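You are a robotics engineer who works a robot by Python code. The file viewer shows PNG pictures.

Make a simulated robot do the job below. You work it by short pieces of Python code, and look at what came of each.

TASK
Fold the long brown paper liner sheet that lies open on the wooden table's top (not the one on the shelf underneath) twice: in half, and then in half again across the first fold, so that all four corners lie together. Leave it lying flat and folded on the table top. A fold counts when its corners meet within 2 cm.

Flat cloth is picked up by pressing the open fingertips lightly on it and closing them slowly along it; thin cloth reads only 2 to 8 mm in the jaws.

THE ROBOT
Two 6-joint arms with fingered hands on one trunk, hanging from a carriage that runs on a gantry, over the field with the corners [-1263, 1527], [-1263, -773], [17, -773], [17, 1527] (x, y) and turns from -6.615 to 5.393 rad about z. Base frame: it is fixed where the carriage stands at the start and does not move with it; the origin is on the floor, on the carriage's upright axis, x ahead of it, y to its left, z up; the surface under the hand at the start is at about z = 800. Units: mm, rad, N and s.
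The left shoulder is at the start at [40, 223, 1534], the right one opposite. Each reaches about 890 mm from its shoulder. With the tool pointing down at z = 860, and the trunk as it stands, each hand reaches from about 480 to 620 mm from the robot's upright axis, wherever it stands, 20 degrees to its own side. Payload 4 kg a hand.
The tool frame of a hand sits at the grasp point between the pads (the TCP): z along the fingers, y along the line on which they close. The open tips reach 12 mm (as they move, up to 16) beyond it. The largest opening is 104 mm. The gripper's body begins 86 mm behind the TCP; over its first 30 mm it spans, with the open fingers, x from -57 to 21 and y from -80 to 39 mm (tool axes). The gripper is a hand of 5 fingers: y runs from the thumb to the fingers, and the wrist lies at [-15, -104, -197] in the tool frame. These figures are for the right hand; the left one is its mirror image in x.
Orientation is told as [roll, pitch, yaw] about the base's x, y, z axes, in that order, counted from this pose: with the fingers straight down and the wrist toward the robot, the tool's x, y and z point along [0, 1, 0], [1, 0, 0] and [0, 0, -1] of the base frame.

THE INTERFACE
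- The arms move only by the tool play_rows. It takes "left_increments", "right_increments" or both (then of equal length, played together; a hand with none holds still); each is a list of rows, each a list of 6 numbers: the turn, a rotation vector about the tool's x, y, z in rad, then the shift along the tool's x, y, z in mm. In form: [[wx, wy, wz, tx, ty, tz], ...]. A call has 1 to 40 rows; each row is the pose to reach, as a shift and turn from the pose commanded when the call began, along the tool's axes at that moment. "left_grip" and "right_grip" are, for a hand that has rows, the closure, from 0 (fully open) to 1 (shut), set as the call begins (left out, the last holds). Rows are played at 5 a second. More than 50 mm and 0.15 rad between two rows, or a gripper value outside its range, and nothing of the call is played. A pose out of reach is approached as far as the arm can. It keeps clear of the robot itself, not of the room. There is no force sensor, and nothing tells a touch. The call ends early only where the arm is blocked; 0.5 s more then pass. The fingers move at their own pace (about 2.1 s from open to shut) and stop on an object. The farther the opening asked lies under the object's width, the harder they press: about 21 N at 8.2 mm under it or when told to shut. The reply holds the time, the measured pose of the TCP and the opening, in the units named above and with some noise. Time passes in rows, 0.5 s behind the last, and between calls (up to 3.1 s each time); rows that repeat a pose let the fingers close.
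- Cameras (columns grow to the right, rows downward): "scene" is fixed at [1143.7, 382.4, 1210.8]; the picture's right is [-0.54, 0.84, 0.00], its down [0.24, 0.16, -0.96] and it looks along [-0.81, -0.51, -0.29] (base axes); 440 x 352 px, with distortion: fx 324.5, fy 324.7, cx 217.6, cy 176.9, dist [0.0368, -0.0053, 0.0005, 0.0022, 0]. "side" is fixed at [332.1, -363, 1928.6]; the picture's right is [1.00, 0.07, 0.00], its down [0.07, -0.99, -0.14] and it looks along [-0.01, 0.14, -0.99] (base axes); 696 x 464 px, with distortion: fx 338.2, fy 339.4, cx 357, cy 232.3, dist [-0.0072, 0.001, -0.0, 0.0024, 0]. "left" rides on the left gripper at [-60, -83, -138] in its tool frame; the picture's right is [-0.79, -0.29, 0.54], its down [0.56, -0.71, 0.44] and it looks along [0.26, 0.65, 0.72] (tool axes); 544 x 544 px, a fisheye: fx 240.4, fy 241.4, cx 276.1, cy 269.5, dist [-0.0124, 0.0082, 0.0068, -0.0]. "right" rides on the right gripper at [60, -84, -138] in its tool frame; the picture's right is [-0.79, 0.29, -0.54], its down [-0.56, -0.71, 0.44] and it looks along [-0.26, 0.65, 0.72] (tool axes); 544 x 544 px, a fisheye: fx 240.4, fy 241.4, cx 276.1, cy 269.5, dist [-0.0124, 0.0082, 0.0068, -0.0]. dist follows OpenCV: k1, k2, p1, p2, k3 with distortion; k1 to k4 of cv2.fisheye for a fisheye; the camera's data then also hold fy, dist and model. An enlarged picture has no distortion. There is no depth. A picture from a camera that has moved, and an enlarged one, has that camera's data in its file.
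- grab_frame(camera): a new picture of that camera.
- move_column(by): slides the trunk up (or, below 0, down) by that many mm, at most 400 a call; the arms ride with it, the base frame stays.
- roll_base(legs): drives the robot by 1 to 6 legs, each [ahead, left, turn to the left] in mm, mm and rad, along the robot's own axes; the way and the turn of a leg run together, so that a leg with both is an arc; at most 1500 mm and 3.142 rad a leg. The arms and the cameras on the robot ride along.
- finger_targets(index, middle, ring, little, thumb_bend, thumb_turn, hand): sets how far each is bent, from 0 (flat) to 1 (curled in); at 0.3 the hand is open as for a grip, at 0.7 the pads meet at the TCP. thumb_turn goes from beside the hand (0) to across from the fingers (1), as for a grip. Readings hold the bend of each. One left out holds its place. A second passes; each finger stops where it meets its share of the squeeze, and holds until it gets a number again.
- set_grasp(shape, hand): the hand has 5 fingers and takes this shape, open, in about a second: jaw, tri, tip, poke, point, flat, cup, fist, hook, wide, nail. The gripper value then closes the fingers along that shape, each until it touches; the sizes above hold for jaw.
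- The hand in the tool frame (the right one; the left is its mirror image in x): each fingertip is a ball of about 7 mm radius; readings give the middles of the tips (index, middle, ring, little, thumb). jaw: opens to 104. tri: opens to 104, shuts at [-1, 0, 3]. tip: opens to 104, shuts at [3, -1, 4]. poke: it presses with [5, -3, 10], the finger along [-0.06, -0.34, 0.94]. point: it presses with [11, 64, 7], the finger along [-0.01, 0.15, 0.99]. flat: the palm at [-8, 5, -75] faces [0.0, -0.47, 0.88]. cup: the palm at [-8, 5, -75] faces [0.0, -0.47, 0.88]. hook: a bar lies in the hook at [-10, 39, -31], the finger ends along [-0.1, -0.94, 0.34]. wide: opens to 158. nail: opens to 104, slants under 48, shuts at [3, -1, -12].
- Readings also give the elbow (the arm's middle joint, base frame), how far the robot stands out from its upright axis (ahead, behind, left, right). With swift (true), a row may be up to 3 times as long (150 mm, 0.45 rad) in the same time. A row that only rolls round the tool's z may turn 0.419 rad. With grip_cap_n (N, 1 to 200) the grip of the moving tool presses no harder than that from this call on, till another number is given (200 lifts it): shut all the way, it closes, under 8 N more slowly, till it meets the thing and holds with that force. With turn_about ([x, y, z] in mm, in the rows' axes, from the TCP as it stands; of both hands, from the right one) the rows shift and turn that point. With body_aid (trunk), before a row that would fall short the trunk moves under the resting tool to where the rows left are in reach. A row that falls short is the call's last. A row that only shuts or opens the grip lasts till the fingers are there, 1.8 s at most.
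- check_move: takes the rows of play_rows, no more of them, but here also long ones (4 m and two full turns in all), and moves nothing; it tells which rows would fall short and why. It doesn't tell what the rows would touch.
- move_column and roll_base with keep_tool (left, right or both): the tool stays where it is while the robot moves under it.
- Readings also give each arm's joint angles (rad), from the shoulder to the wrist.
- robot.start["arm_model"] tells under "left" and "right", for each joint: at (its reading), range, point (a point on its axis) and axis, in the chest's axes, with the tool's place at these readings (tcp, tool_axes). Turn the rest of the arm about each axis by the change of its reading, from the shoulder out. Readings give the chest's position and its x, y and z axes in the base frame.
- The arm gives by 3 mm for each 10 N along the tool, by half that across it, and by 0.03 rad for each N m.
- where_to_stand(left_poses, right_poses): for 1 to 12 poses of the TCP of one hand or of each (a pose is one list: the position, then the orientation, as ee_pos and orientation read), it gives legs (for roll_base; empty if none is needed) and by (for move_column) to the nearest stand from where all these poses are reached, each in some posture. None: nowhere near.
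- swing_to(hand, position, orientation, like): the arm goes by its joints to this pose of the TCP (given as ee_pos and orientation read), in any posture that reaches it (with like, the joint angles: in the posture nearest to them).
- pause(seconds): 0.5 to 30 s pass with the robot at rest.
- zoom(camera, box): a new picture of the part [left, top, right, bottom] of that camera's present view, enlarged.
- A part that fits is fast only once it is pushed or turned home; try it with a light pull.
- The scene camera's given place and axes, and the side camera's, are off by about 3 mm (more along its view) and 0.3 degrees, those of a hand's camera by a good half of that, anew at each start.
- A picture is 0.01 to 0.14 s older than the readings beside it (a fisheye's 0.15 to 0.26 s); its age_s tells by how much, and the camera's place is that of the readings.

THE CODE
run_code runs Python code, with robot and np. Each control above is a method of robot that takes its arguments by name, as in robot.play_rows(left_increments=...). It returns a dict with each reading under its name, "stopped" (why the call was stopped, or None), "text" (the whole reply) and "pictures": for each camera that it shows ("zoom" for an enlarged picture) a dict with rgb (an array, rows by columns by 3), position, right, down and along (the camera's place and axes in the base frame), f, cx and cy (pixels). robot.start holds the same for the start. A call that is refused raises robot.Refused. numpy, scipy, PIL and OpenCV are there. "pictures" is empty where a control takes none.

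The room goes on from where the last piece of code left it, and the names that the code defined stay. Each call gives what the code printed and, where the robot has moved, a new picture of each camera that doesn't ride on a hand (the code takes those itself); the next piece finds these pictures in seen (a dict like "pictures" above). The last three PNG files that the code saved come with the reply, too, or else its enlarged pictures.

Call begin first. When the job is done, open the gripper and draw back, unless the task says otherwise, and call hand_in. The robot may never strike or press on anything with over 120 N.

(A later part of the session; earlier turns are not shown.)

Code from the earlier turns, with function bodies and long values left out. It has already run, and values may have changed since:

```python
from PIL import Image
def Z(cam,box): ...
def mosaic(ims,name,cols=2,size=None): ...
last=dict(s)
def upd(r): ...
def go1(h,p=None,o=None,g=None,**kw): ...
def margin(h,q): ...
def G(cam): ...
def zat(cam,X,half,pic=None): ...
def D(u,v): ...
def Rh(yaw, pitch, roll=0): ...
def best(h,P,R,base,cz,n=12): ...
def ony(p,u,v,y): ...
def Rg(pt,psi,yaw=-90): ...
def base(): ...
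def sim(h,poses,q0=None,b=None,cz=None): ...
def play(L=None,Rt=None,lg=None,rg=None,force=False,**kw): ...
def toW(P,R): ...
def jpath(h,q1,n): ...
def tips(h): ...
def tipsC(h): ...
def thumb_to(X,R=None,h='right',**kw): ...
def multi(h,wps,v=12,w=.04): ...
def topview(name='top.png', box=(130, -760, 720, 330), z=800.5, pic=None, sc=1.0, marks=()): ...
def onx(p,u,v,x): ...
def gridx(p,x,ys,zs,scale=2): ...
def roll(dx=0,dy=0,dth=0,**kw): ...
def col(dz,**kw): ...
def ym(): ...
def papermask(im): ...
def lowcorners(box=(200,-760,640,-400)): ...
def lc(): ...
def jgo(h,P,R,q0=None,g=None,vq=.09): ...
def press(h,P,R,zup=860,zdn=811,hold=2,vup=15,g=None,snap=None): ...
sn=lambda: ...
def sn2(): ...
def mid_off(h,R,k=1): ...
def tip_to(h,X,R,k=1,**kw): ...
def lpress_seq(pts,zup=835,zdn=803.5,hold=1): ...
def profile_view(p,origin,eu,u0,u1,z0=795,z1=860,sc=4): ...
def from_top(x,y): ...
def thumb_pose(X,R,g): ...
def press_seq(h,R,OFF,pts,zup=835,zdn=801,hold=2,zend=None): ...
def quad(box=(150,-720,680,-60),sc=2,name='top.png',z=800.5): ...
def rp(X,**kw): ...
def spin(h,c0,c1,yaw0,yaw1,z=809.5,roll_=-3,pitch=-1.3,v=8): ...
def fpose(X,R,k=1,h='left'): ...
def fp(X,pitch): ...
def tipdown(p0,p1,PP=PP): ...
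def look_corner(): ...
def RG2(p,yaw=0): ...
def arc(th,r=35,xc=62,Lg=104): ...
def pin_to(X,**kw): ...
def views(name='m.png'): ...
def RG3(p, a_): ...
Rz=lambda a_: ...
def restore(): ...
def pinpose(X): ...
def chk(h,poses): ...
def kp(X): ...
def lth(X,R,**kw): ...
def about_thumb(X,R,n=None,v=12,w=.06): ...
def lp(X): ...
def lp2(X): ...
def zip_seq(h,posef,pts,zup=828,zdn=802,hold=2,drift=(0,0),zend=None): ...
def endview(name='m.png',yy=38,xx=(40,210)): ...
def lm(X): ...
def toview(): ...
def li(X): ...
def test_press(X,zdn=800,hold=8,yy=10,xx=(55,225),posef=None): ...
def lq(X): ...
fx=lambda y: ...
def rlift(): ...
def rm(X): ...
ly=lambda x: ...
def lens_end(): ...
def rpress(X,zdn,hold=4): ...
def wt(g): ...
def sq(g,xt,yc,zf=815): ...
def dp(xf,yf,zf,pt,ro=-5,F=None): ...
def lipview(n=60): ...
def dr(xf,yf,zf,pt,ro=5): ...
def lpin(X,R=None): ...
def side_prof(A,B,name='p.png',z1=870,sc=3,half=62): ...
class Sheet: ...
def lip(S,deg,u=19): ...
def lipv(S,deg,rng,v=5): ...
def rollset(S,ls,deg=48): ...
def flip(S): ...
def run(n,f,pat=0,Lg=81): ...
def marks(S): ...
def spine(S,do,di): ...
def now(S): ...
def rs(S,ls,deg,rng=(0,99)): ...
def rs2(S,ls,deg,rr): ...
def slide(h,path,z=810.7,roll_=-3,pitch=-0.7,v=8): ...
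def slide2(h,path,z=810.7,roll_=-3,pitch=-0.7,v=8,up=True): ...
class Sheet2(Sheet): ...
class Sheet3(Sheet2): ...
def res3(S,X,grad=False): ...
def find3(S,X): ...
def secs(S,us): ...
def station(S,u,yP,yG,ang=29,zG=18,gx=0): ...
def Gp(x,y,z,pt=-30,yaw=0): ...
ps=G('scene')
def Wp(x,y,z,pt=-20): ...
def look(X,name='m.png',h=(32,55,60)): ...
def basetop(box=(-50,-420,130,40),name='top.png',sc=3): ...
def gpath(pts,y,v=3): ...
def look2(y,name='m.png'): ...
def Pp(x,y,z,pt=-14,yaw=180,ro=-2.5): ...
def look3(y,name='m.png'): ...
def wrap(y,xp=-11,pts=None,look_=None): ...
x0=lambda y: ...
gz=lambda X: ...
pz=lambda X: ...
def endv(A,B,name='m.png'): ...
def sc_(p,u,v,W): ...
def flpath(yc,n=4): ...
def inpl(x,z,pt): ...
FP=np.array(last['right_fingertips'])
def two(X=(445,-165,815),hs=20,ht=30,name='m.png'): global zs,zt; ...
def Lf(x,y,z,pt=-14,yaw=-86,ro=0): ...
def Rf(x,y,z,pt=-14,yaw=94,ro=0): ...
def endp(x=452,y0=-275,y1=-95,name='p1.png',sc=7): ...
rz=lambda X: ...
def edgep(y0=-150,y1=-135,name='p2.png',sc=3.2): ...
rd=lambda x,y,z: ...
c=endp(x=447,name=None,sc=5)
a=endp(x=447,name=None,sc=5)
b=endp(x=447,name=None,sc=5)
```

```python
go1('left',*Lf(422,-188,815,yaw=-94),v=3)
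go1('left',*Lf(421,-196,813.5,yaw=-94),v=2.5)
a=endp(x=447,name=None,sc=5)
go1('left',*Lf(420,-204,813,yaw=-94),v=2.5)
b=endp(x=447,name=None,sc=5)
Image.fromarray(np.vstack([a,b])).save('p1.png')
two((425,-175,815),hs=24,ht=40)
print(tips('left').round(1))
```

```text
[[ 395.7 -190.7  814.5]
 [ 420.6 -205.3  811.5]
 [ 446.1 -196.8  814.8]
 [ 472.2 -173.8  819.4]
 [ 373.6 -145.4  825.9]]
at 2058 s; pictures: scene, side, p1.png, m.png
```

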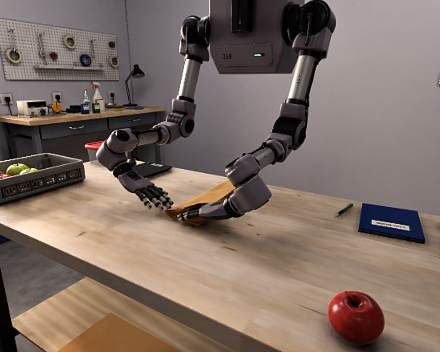

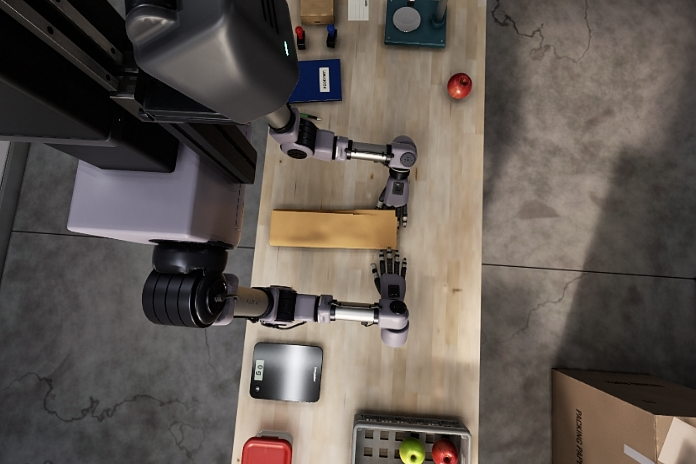

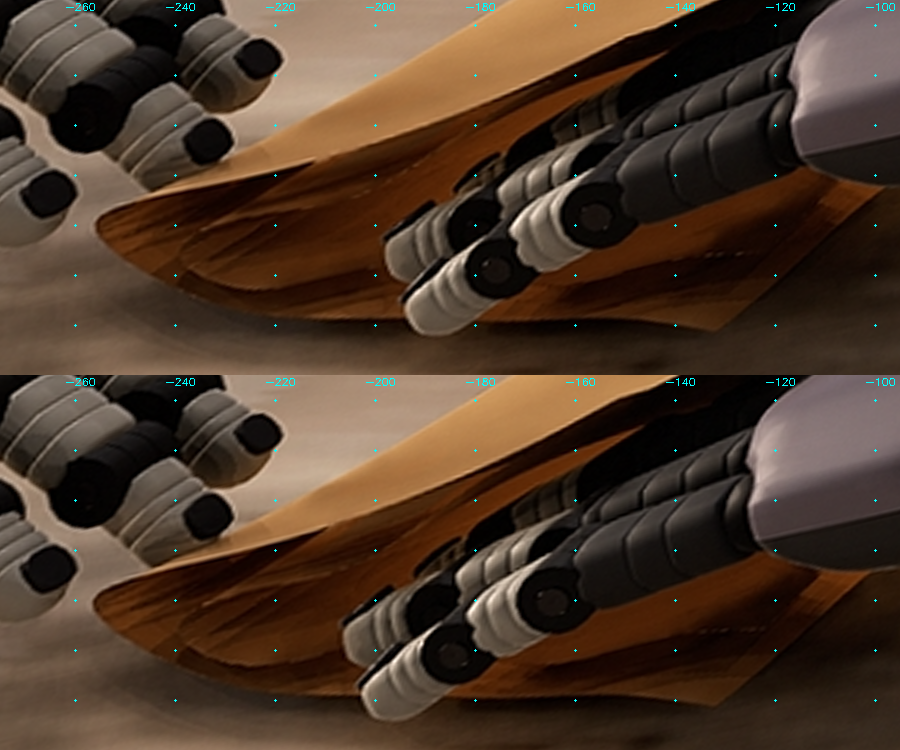

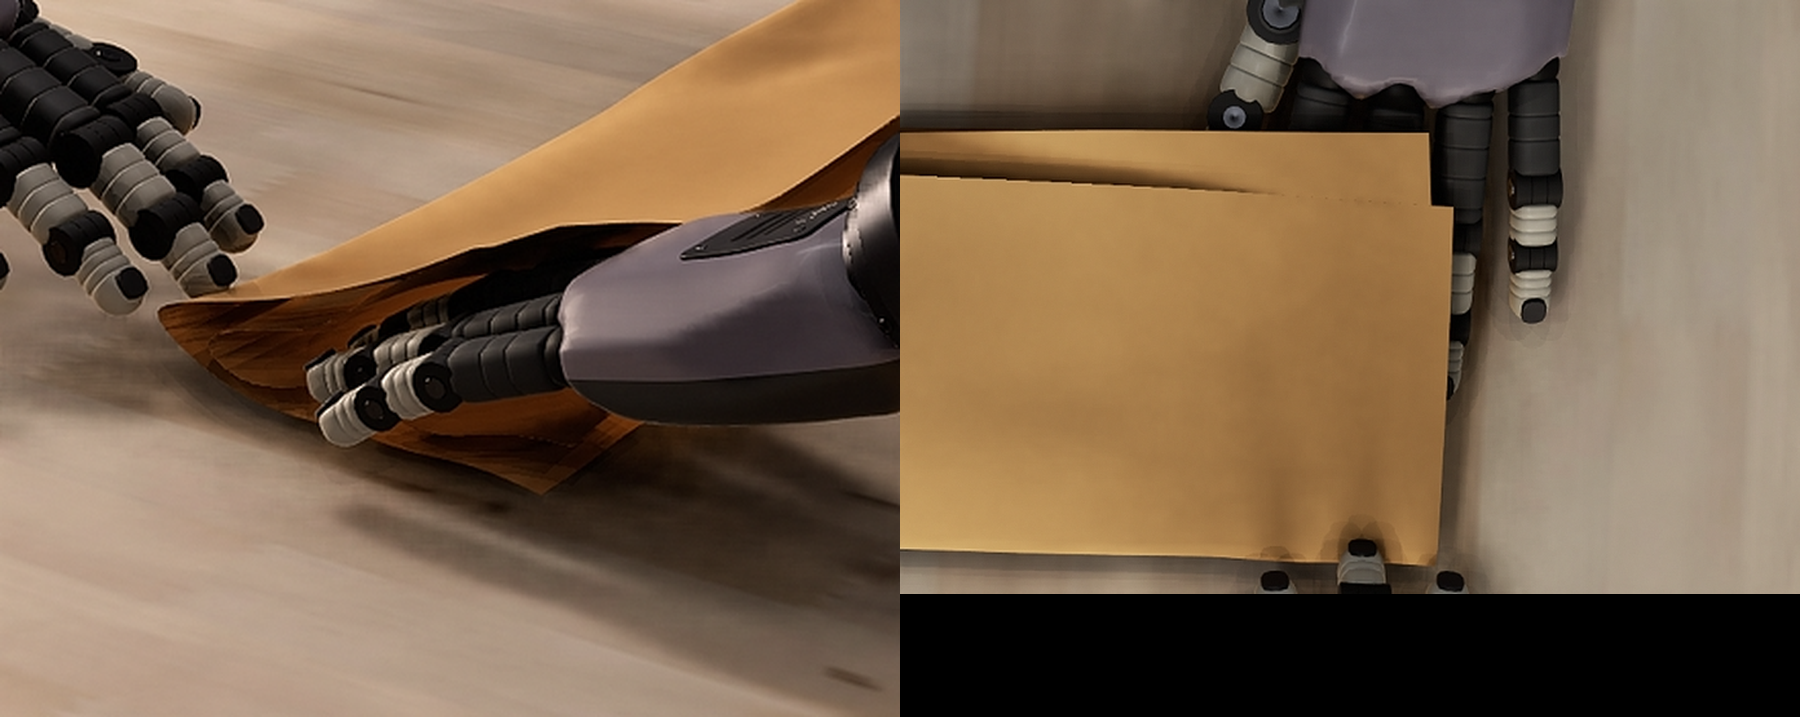

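```python
go1('right',*rz((425,-290,835)),v=8)
go1('right',*rz((425,-300,900)),v=20)
go1('right',(412,-350,890),Rh(92,0,0),v=20,w=.08)
r=upd(robot.set_grasp(shape='jaw',hand='right'));print(r['text'][:200])
print(tips('right').round(1))
print(chk('right',[((412,-335,814),Rh(92,0,0)),((412,-310,814),Rh(92,0,0))])[:200])
go1('right',(412,-338,830),Rh(92,0,0),g=0,v=15)
go1('right',(412,-336,814),Rh(92,0,0),v=5)
print(tips('right').round(1))
endp(x=447,y0=-295,y1=-115)
```

```text
clock: 2062.2
left_ee_pos: [416.5, -105.4, 766.9]
left_orientation: [-0.006, -0.241, -1.635]
left_gripper_width: 96.0
left_shape: flat
left_bend: [0.0, 0.0, 0.0, 0.0, 0.7, 0.0]
left_fingertips: [[-15.
[[ 399.9 -286.6  889.3]
 [ 420.9 -284.5  886.9]
 [ 443.1 -279.5  893.8]
 [ 467.4 -285.8  913.4]
 [ 404.8 -398.8  887.6]]
every row is in reach
right fingertips at the last pose, as now bent (base frame): [[399.0, -246.0, 813.0], [420.0, -245.0, 811.0], [442.0, -240.0, 817.0], [466.0, -246.0, 837.0], [404.0, -360.0, 811.
[[ 399.2 -275.3  810.7]
 [ 419.9 -273.3  810.1]
 [ 441.  -271.5  814.2]
 [ 464.4 -278.7  832.3]
 [ 414.4 -392.3  812.6]]
at 2065 s; pictures: scene, side, p1.png
```

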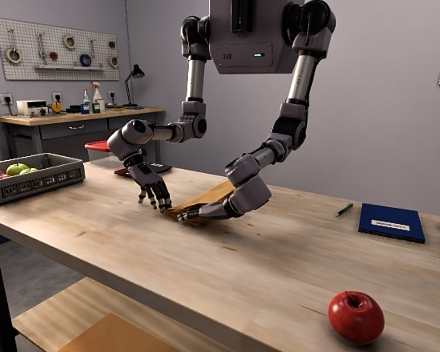

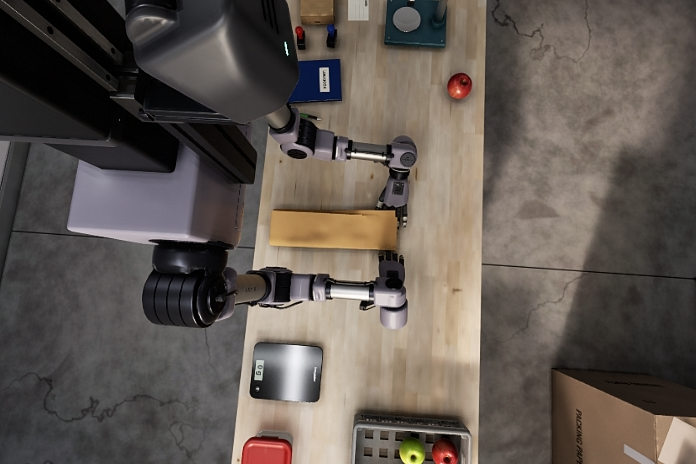

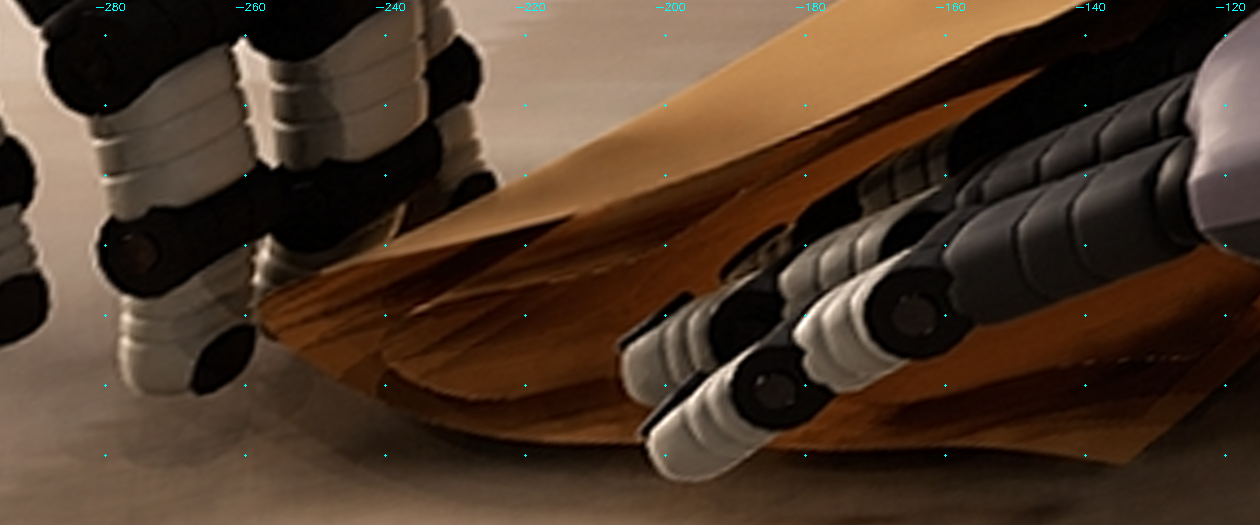

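```python
go1('right',(412,-329,814),Rh(92,0,0),v=3)
go1('left',*Lf(420,-200,815,yaw=-94),v=3)
go1('left',*Lf(420,-200,808.5,yaw=-94),v=2.5)
a=endp(x=447,y0=-285,y1=-105,name=None,sc=5)
go1('left',*Lf(420,-206,808.5,yaw=-94),v=2)
b=endp(x=447,y0=-285,y1=-105,name=None,sc=5)
go1('left',*Lf(420,-212,808.5,yaw=-94),v=2)
c=endp(x=447,y0=-285,y1=-105,name=None,sc=5)
Image.fromarray(np.vstack([a,b,c])).save('p1.png')
two((425,-175,815),hs=24,ht=40)
print(tips('left').round(1))
```

```text
[[ 394.6 -198.4  809.1]
 [ 419.3 -213.1  805.9]
 [ 445.  -204.5  809.4]
 [ 471.1 -181.5  814. ]
 [ 372.5 -153.1  820.5]]
at 2075 s; pictures: scene, side, p1.png, m.png
```

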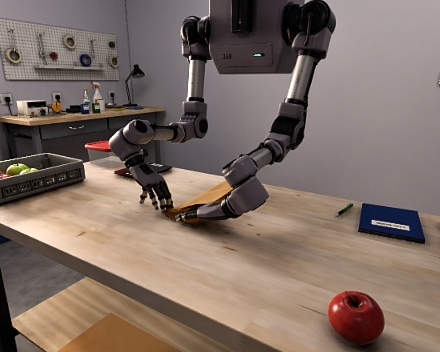

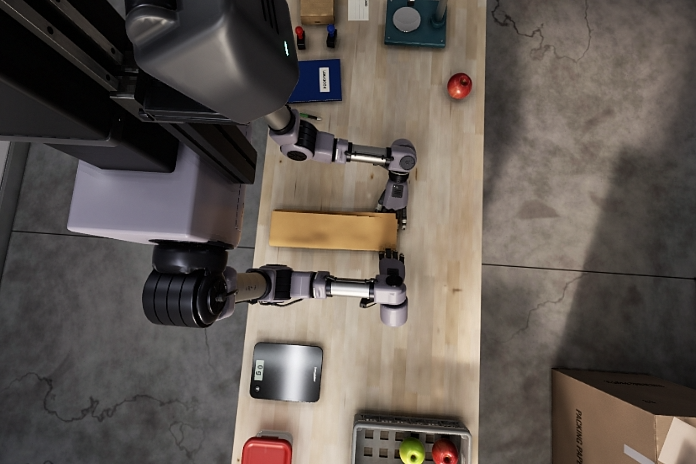

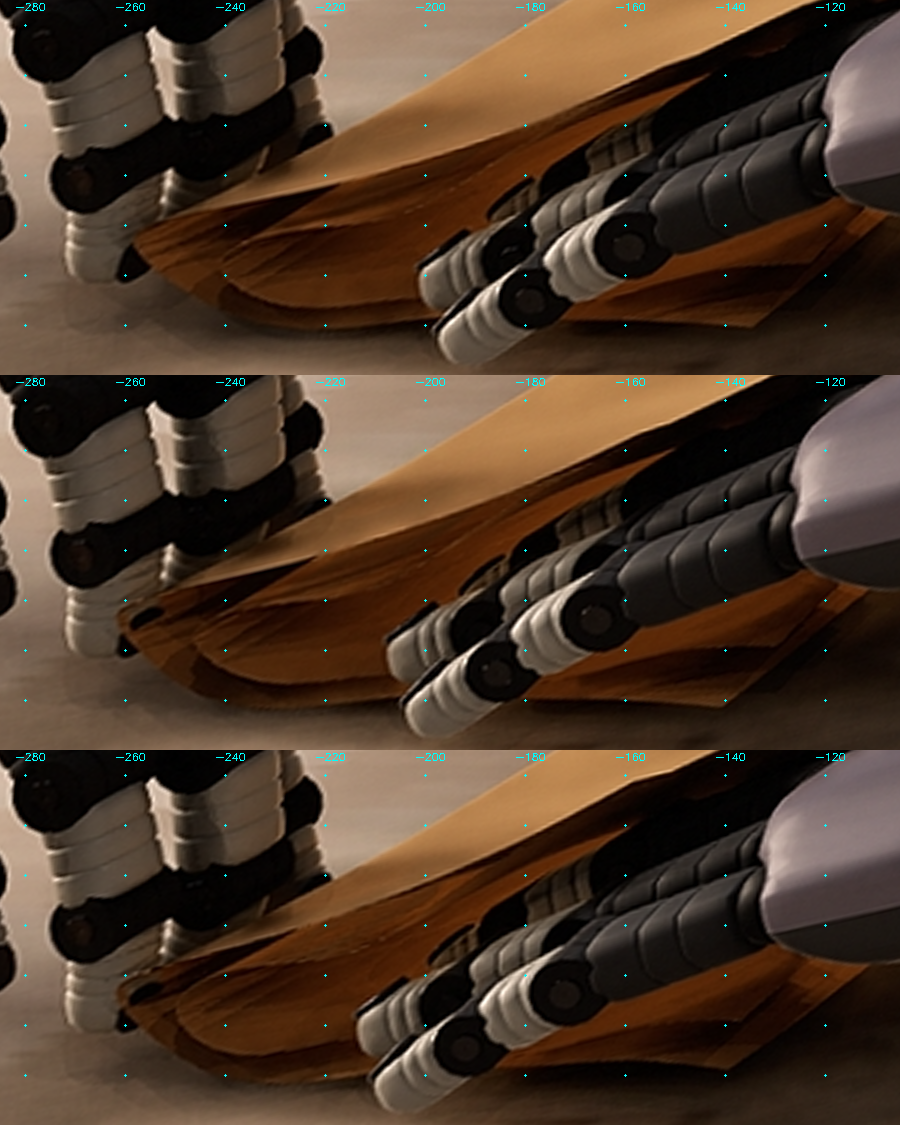

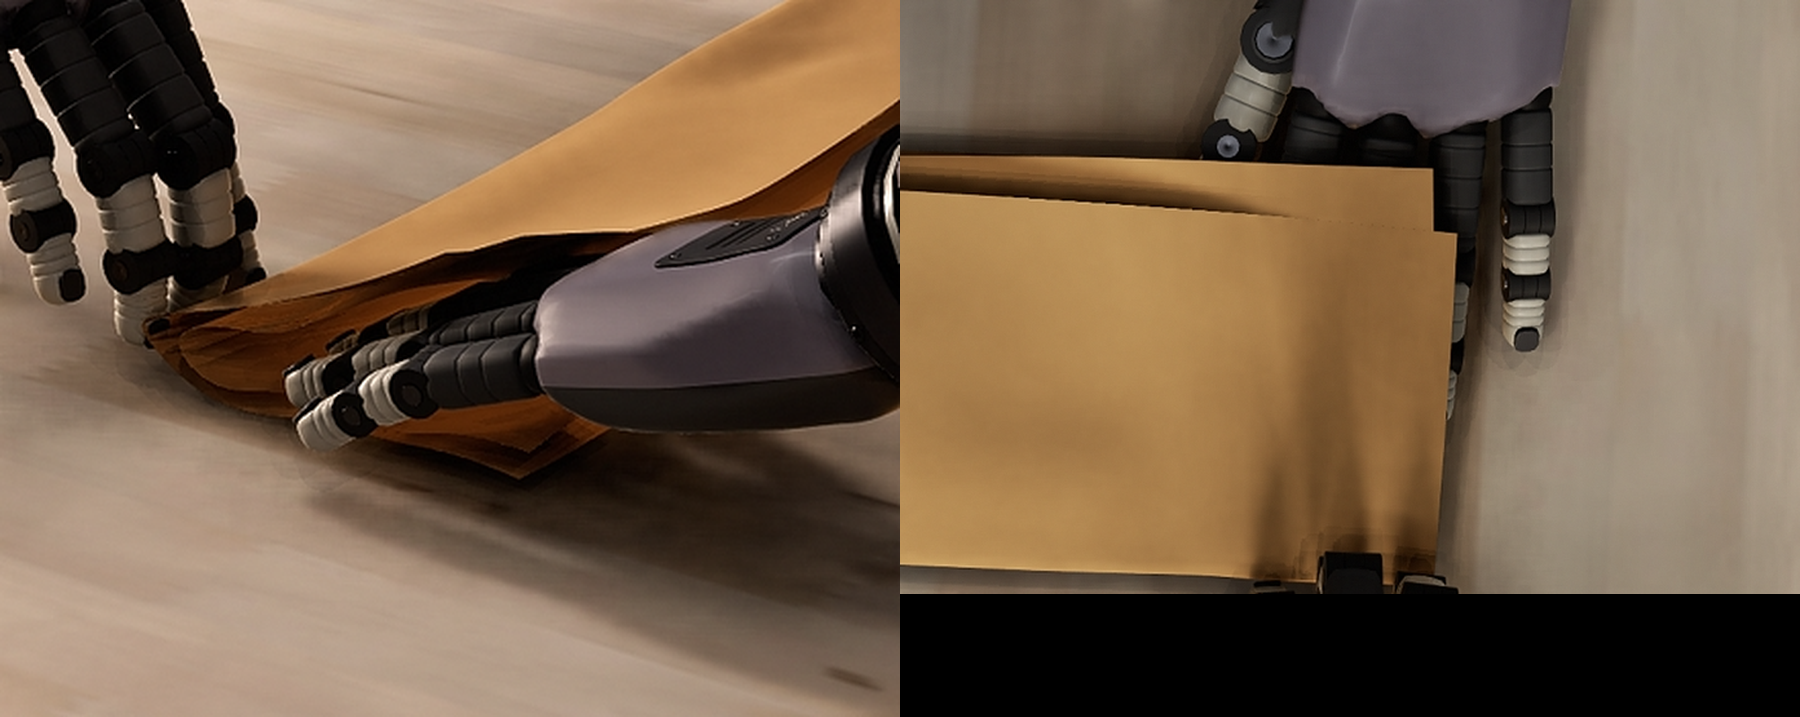

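```python
go1('left',*Lf(420,-217,808.5,yaw=-94),v=2)
a=endp(x=447,y0=-285,y1=-105,name='p1.png',sc=7)
z1=zat('scene',(447,-135,810),12,ps);z2=zat('scene',(447,-245,815),12,ps)
mosaic([z2,z1],'m.png',2,800)
print(tips('left').round(1))
```

```text
[[ 394.2 -204.9  811.5]
 [ 419.1 -218.6  808.8]
 [ 444.6 -211.   811.8]
 [ 470.7 -188.   816.4]
 [ 372.1 -159.6  822.9]]
at 2079 s; pictures: scene, side, p1.png, m.png
```

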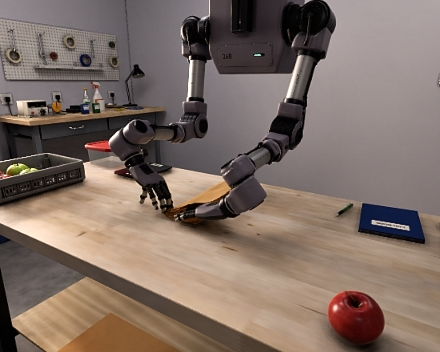

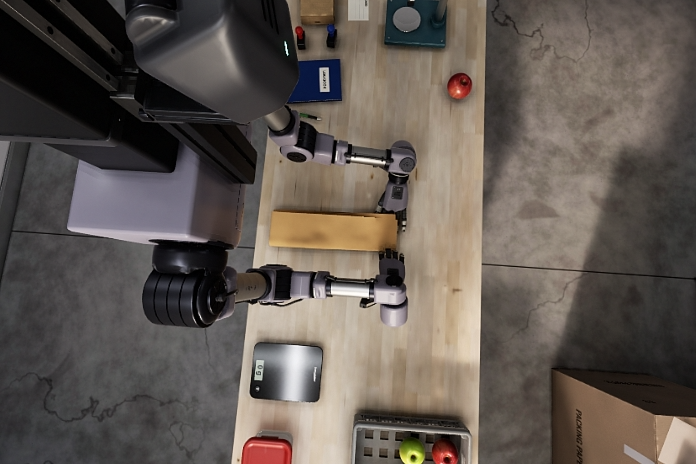

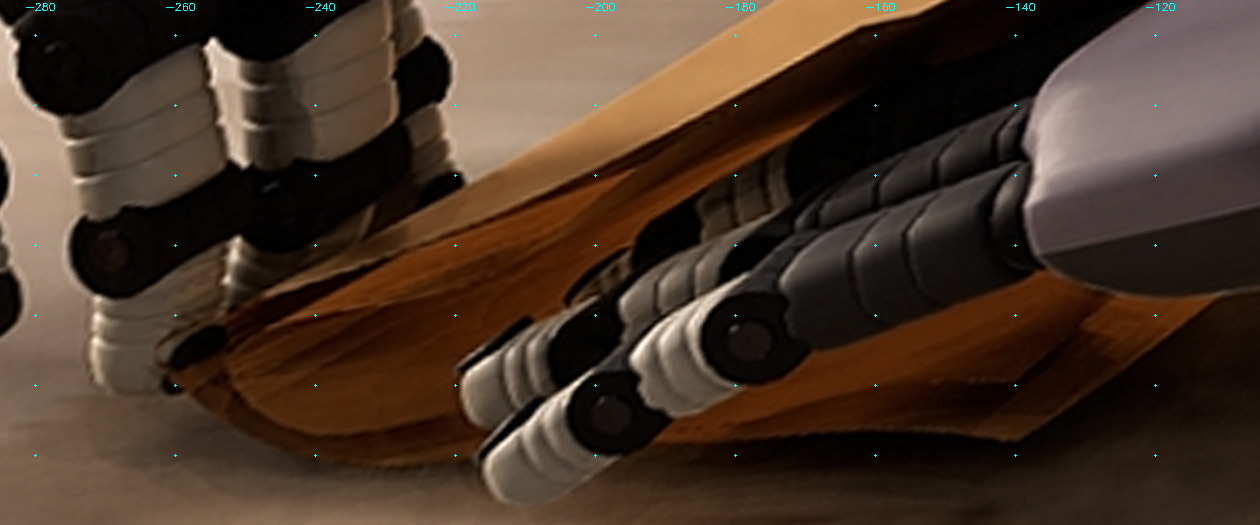

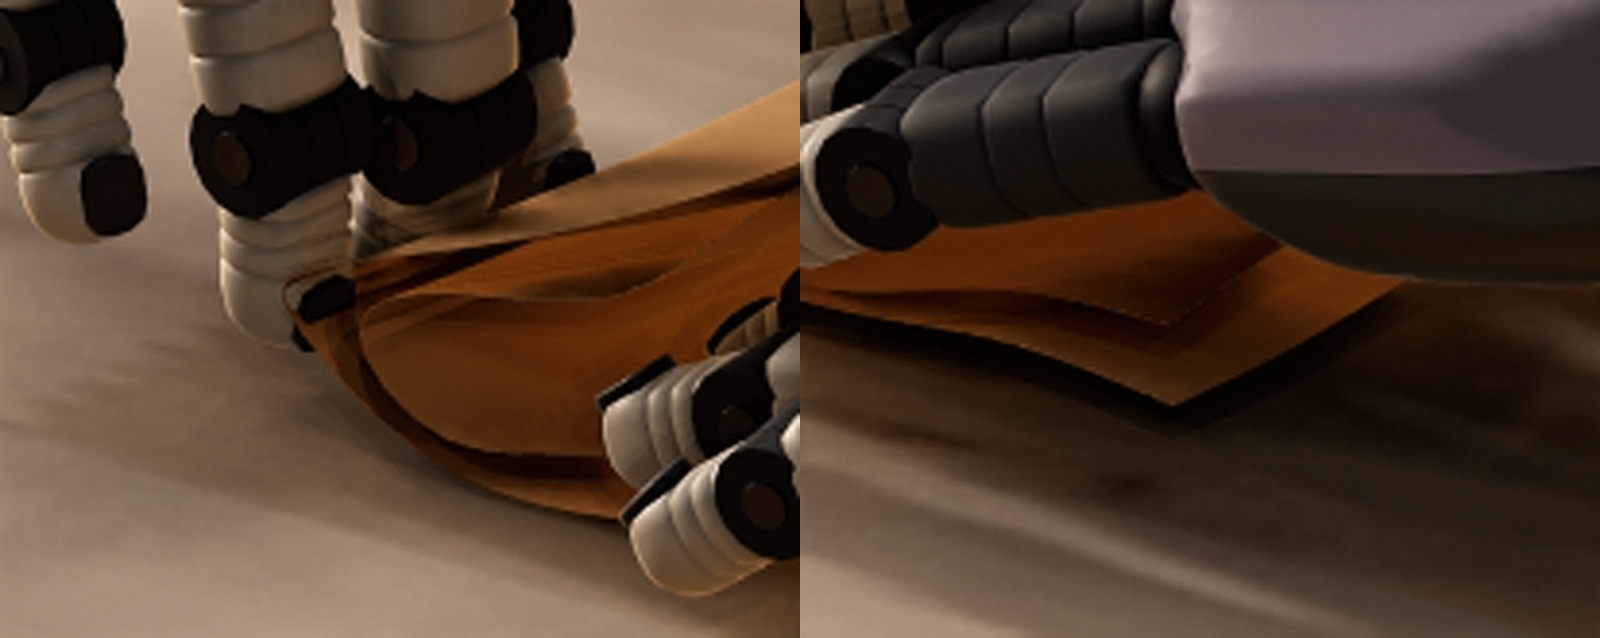

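```python
go1('left',*Lf(421,-217,803.5,yaw=-94),v=2)
go1('right',(412,-350,816),Rh(92,0,0),v=5)
go1('right',(412,-400,870),Rh(92,0,0),v=20)
r=upd(robot.set_grasp(shape='flat',hand='right'))
robot.pause(seconds=1.5);upd(robot.pause(seconds=0.5))
print(np.array(last['right_fingertips']),FP)
go1('right',*Rf(426,-295,850,pt=-13,yaw=92),v=20,w=.08)
go1('right',*Rf(426,-285,815,pt=-13,yaw=92),v=8)
go1('right',*Rf(426,-278,807.5,pt=-13,yaw=92),v=4)
print(tips('right').round(1));print(tips('left').round(1))
endp(x=447,y0=-295,y1=-115)
```

```text
[[ 15.1  93.6 -21. ]
 [-10.3 106.5 -20.1]
 [-34.3  98.4 -23.6]
 [-59.2  72.4 -33.1]
 [ 39.4  56.8 -46.7]] [[ 14.6  96.  -24.4]
 [ -9.5 107.  -19.2]
 [-34.7  97.5 -24. ]
 [-58.8  75.2 -36.2]
 [ 39.4  56.9 -46.5]]
[[ 402.  -290.5  807.7]
 [ 426.9 -276.9  809.8]
 [ 451.2 -284.7  811.5]
 [ 477.  -311.3  815.1]
 [ 379.1 -333.   824.4]]
[[ 398.3 -205.7  808.5]
 [ 422.6 -217.8  805.5]
 [ 448.1 -210.9  810.1]
 [ 474.3 -188.   814.5]
 [ 375.8 -158.9  819.6]]
at 2092 s; pictures: scene, side, p1.png
```

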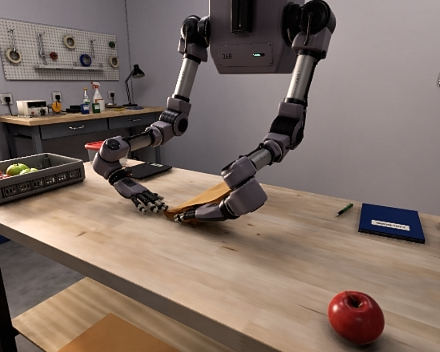

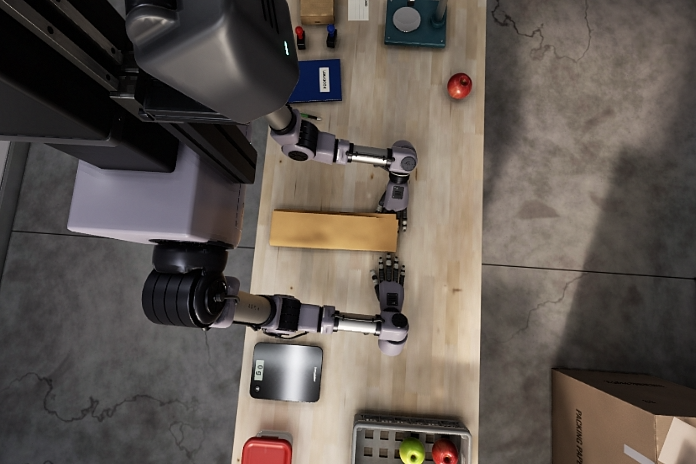

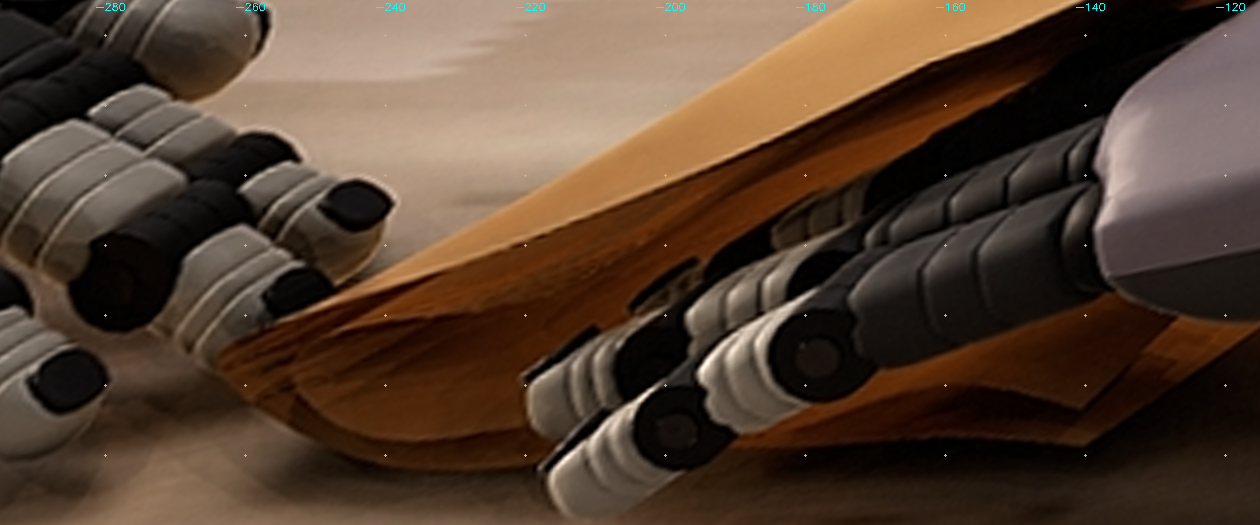

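```python
go1('right',*Rf(426,-277,805,pt=-13,yaw=92),v=2)
ims=[]
for y in (-270,-263,-256):
    go1('right',*Rf(426,y,805,pt=-13,yaw=92),v=2)
    ims.append(endp(x=447,y0=-295,y1=-115,name=None,sc=5));print(tips('right')[1].round(1),tips('left')[1].round(1))
Image.fromarray(np.vstack(ims)).save('p1.png')
```

```text
[ 426.9 -267.6  806.1] [ 422.8 -218.4  806.1]
[ 426.1 -262.6  805.1] [ 422.2 -218.6  807. ]
[ 428.1 -252.8  805.7] [ 420.8 -217.4  806.3]
at 2096 s; pictures: scene, side, p1.png
```

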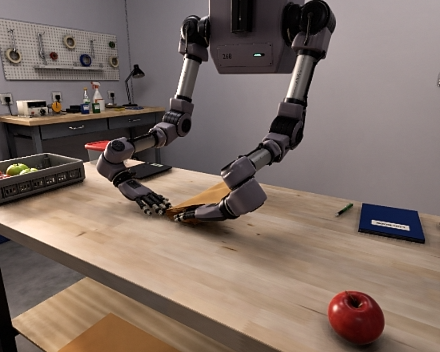

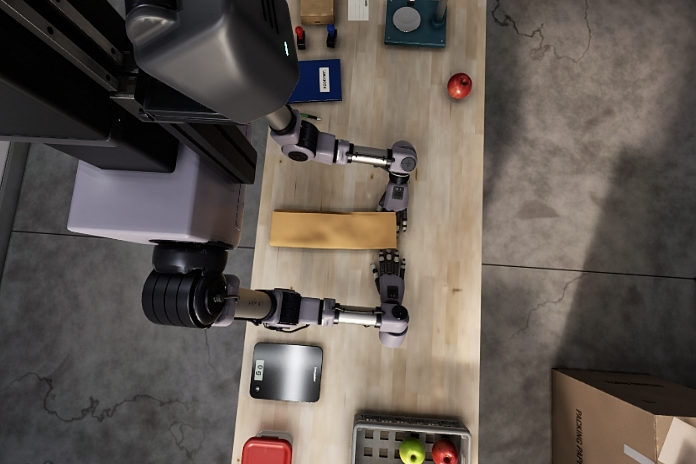

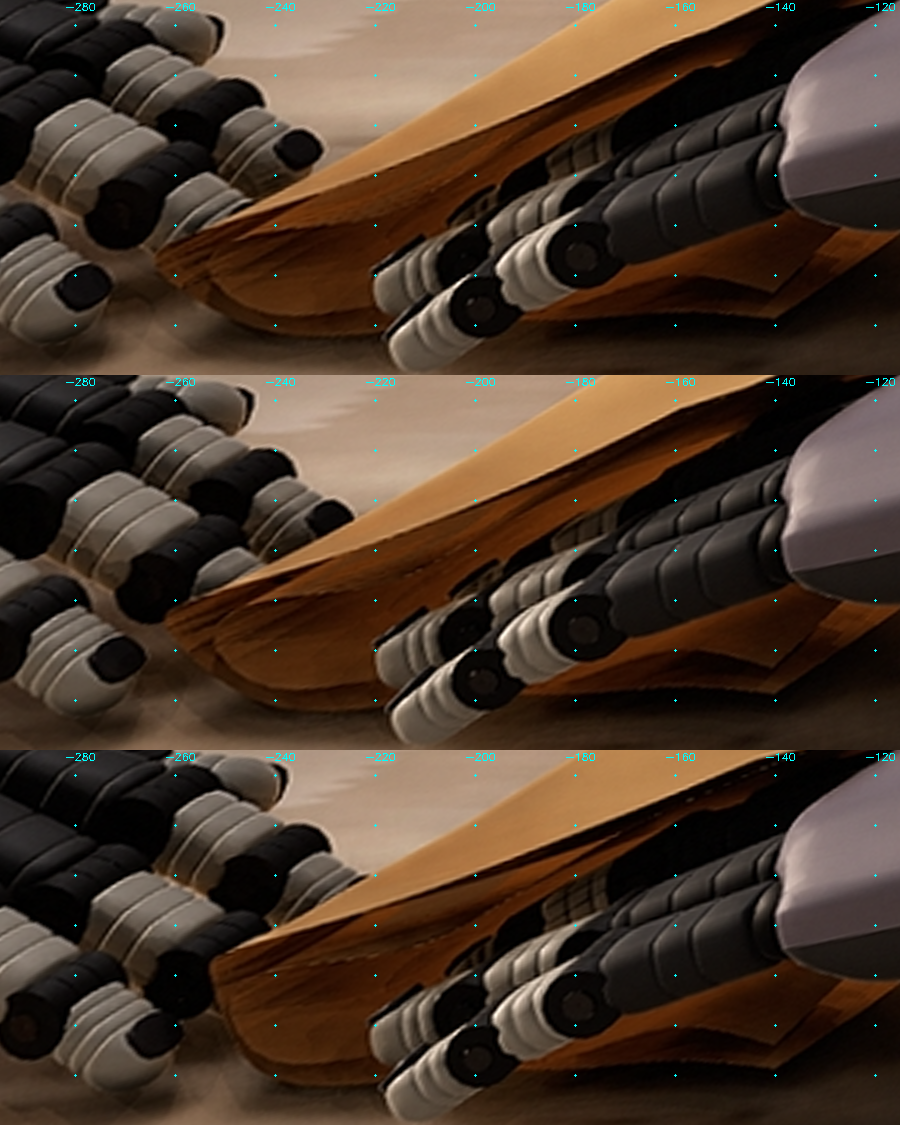

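```python
ims=[]
for a in (22,33,43):
    y=-223-33*np.cos(np.radians(a));z=801+33*np.sin(np.radians(a))
    go1('right',*Rf(426,y,z,pt=-13,yaw=92),v=2)
    ims.append(endp(x=447,y0=-295,y1=-115,name=None,sc=5));print(tips('right')[1].round(1),tips('left')[1].round(1))
Image.fromarray(np.vstack(ims)).save('p1.png')
two((425,-190,815),hs=24,ht=40)
```

```text
[ 427.2 -254.1  813.1] [ 421.2 -216.3  806.2]
[ 426.2 -250.7  819.3] [ 421.2 -216.3  805.9]
[ 426.5 -245.7  823.9] [ 421.2 -216.1  805.9]
at 2101 s; pictures: scene, side, p1.png, m.png
```

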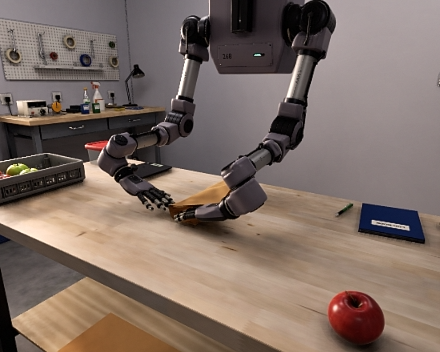

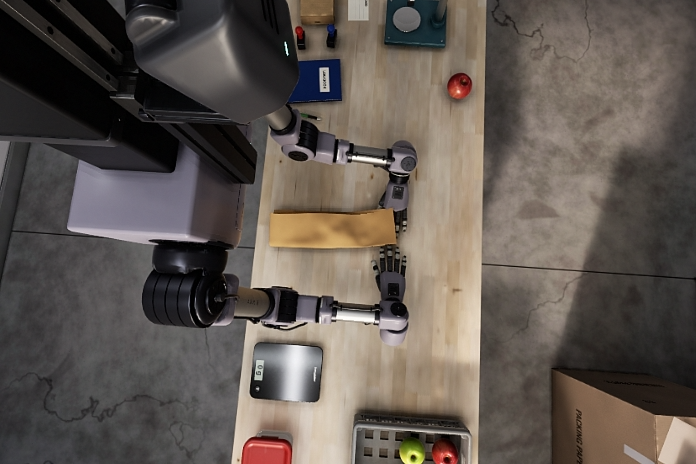

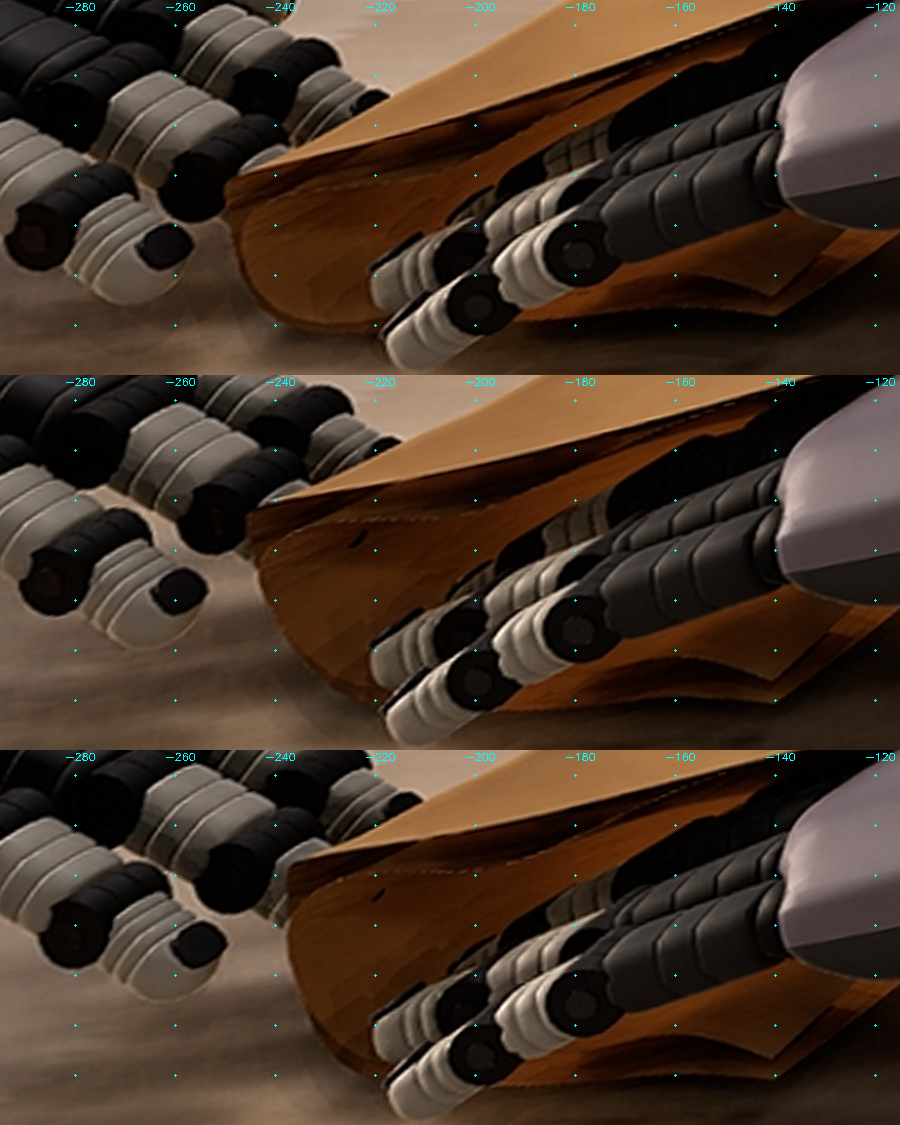

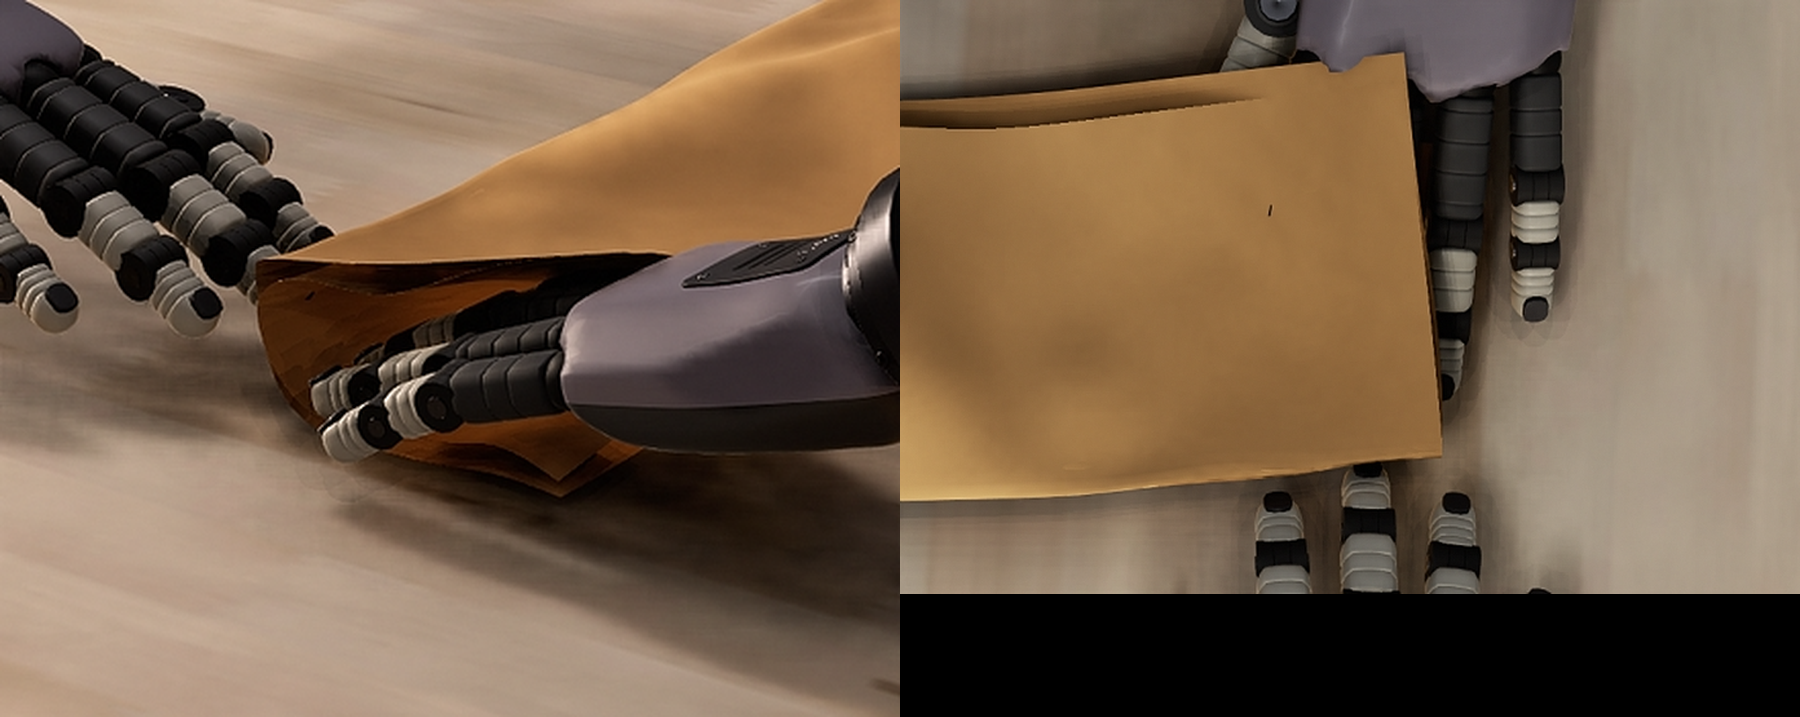

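```python
go1('right',*Rf(426,-256,820,pt=-13,yaw=92),v=3)
a=endp(x=447,y0=-295,y1=-115,name=None,sc=5)
go1('right',*Rf(426,-280,816,pt=-13,yaw=92),v=4)
go1('right',*Rf(426,-310,840,pt=-13,yaw=92),v=10)
b=endp(x=447,y0=-295,y1=-115,name=None,sc=5)
go1('left',*Lf(421,-216,816,yaw=-94),v=2.5)
c=endp(x=447,y0=-295,y1=-115,name=None,sc=5)
Image.fromarray(np.vstack([a,b,c])).save('p1.png')
two((425,-190,815),hs=24,ht=40)
```

```text
at 2108 s; pictures: scene, side, p1.png, m.png
```

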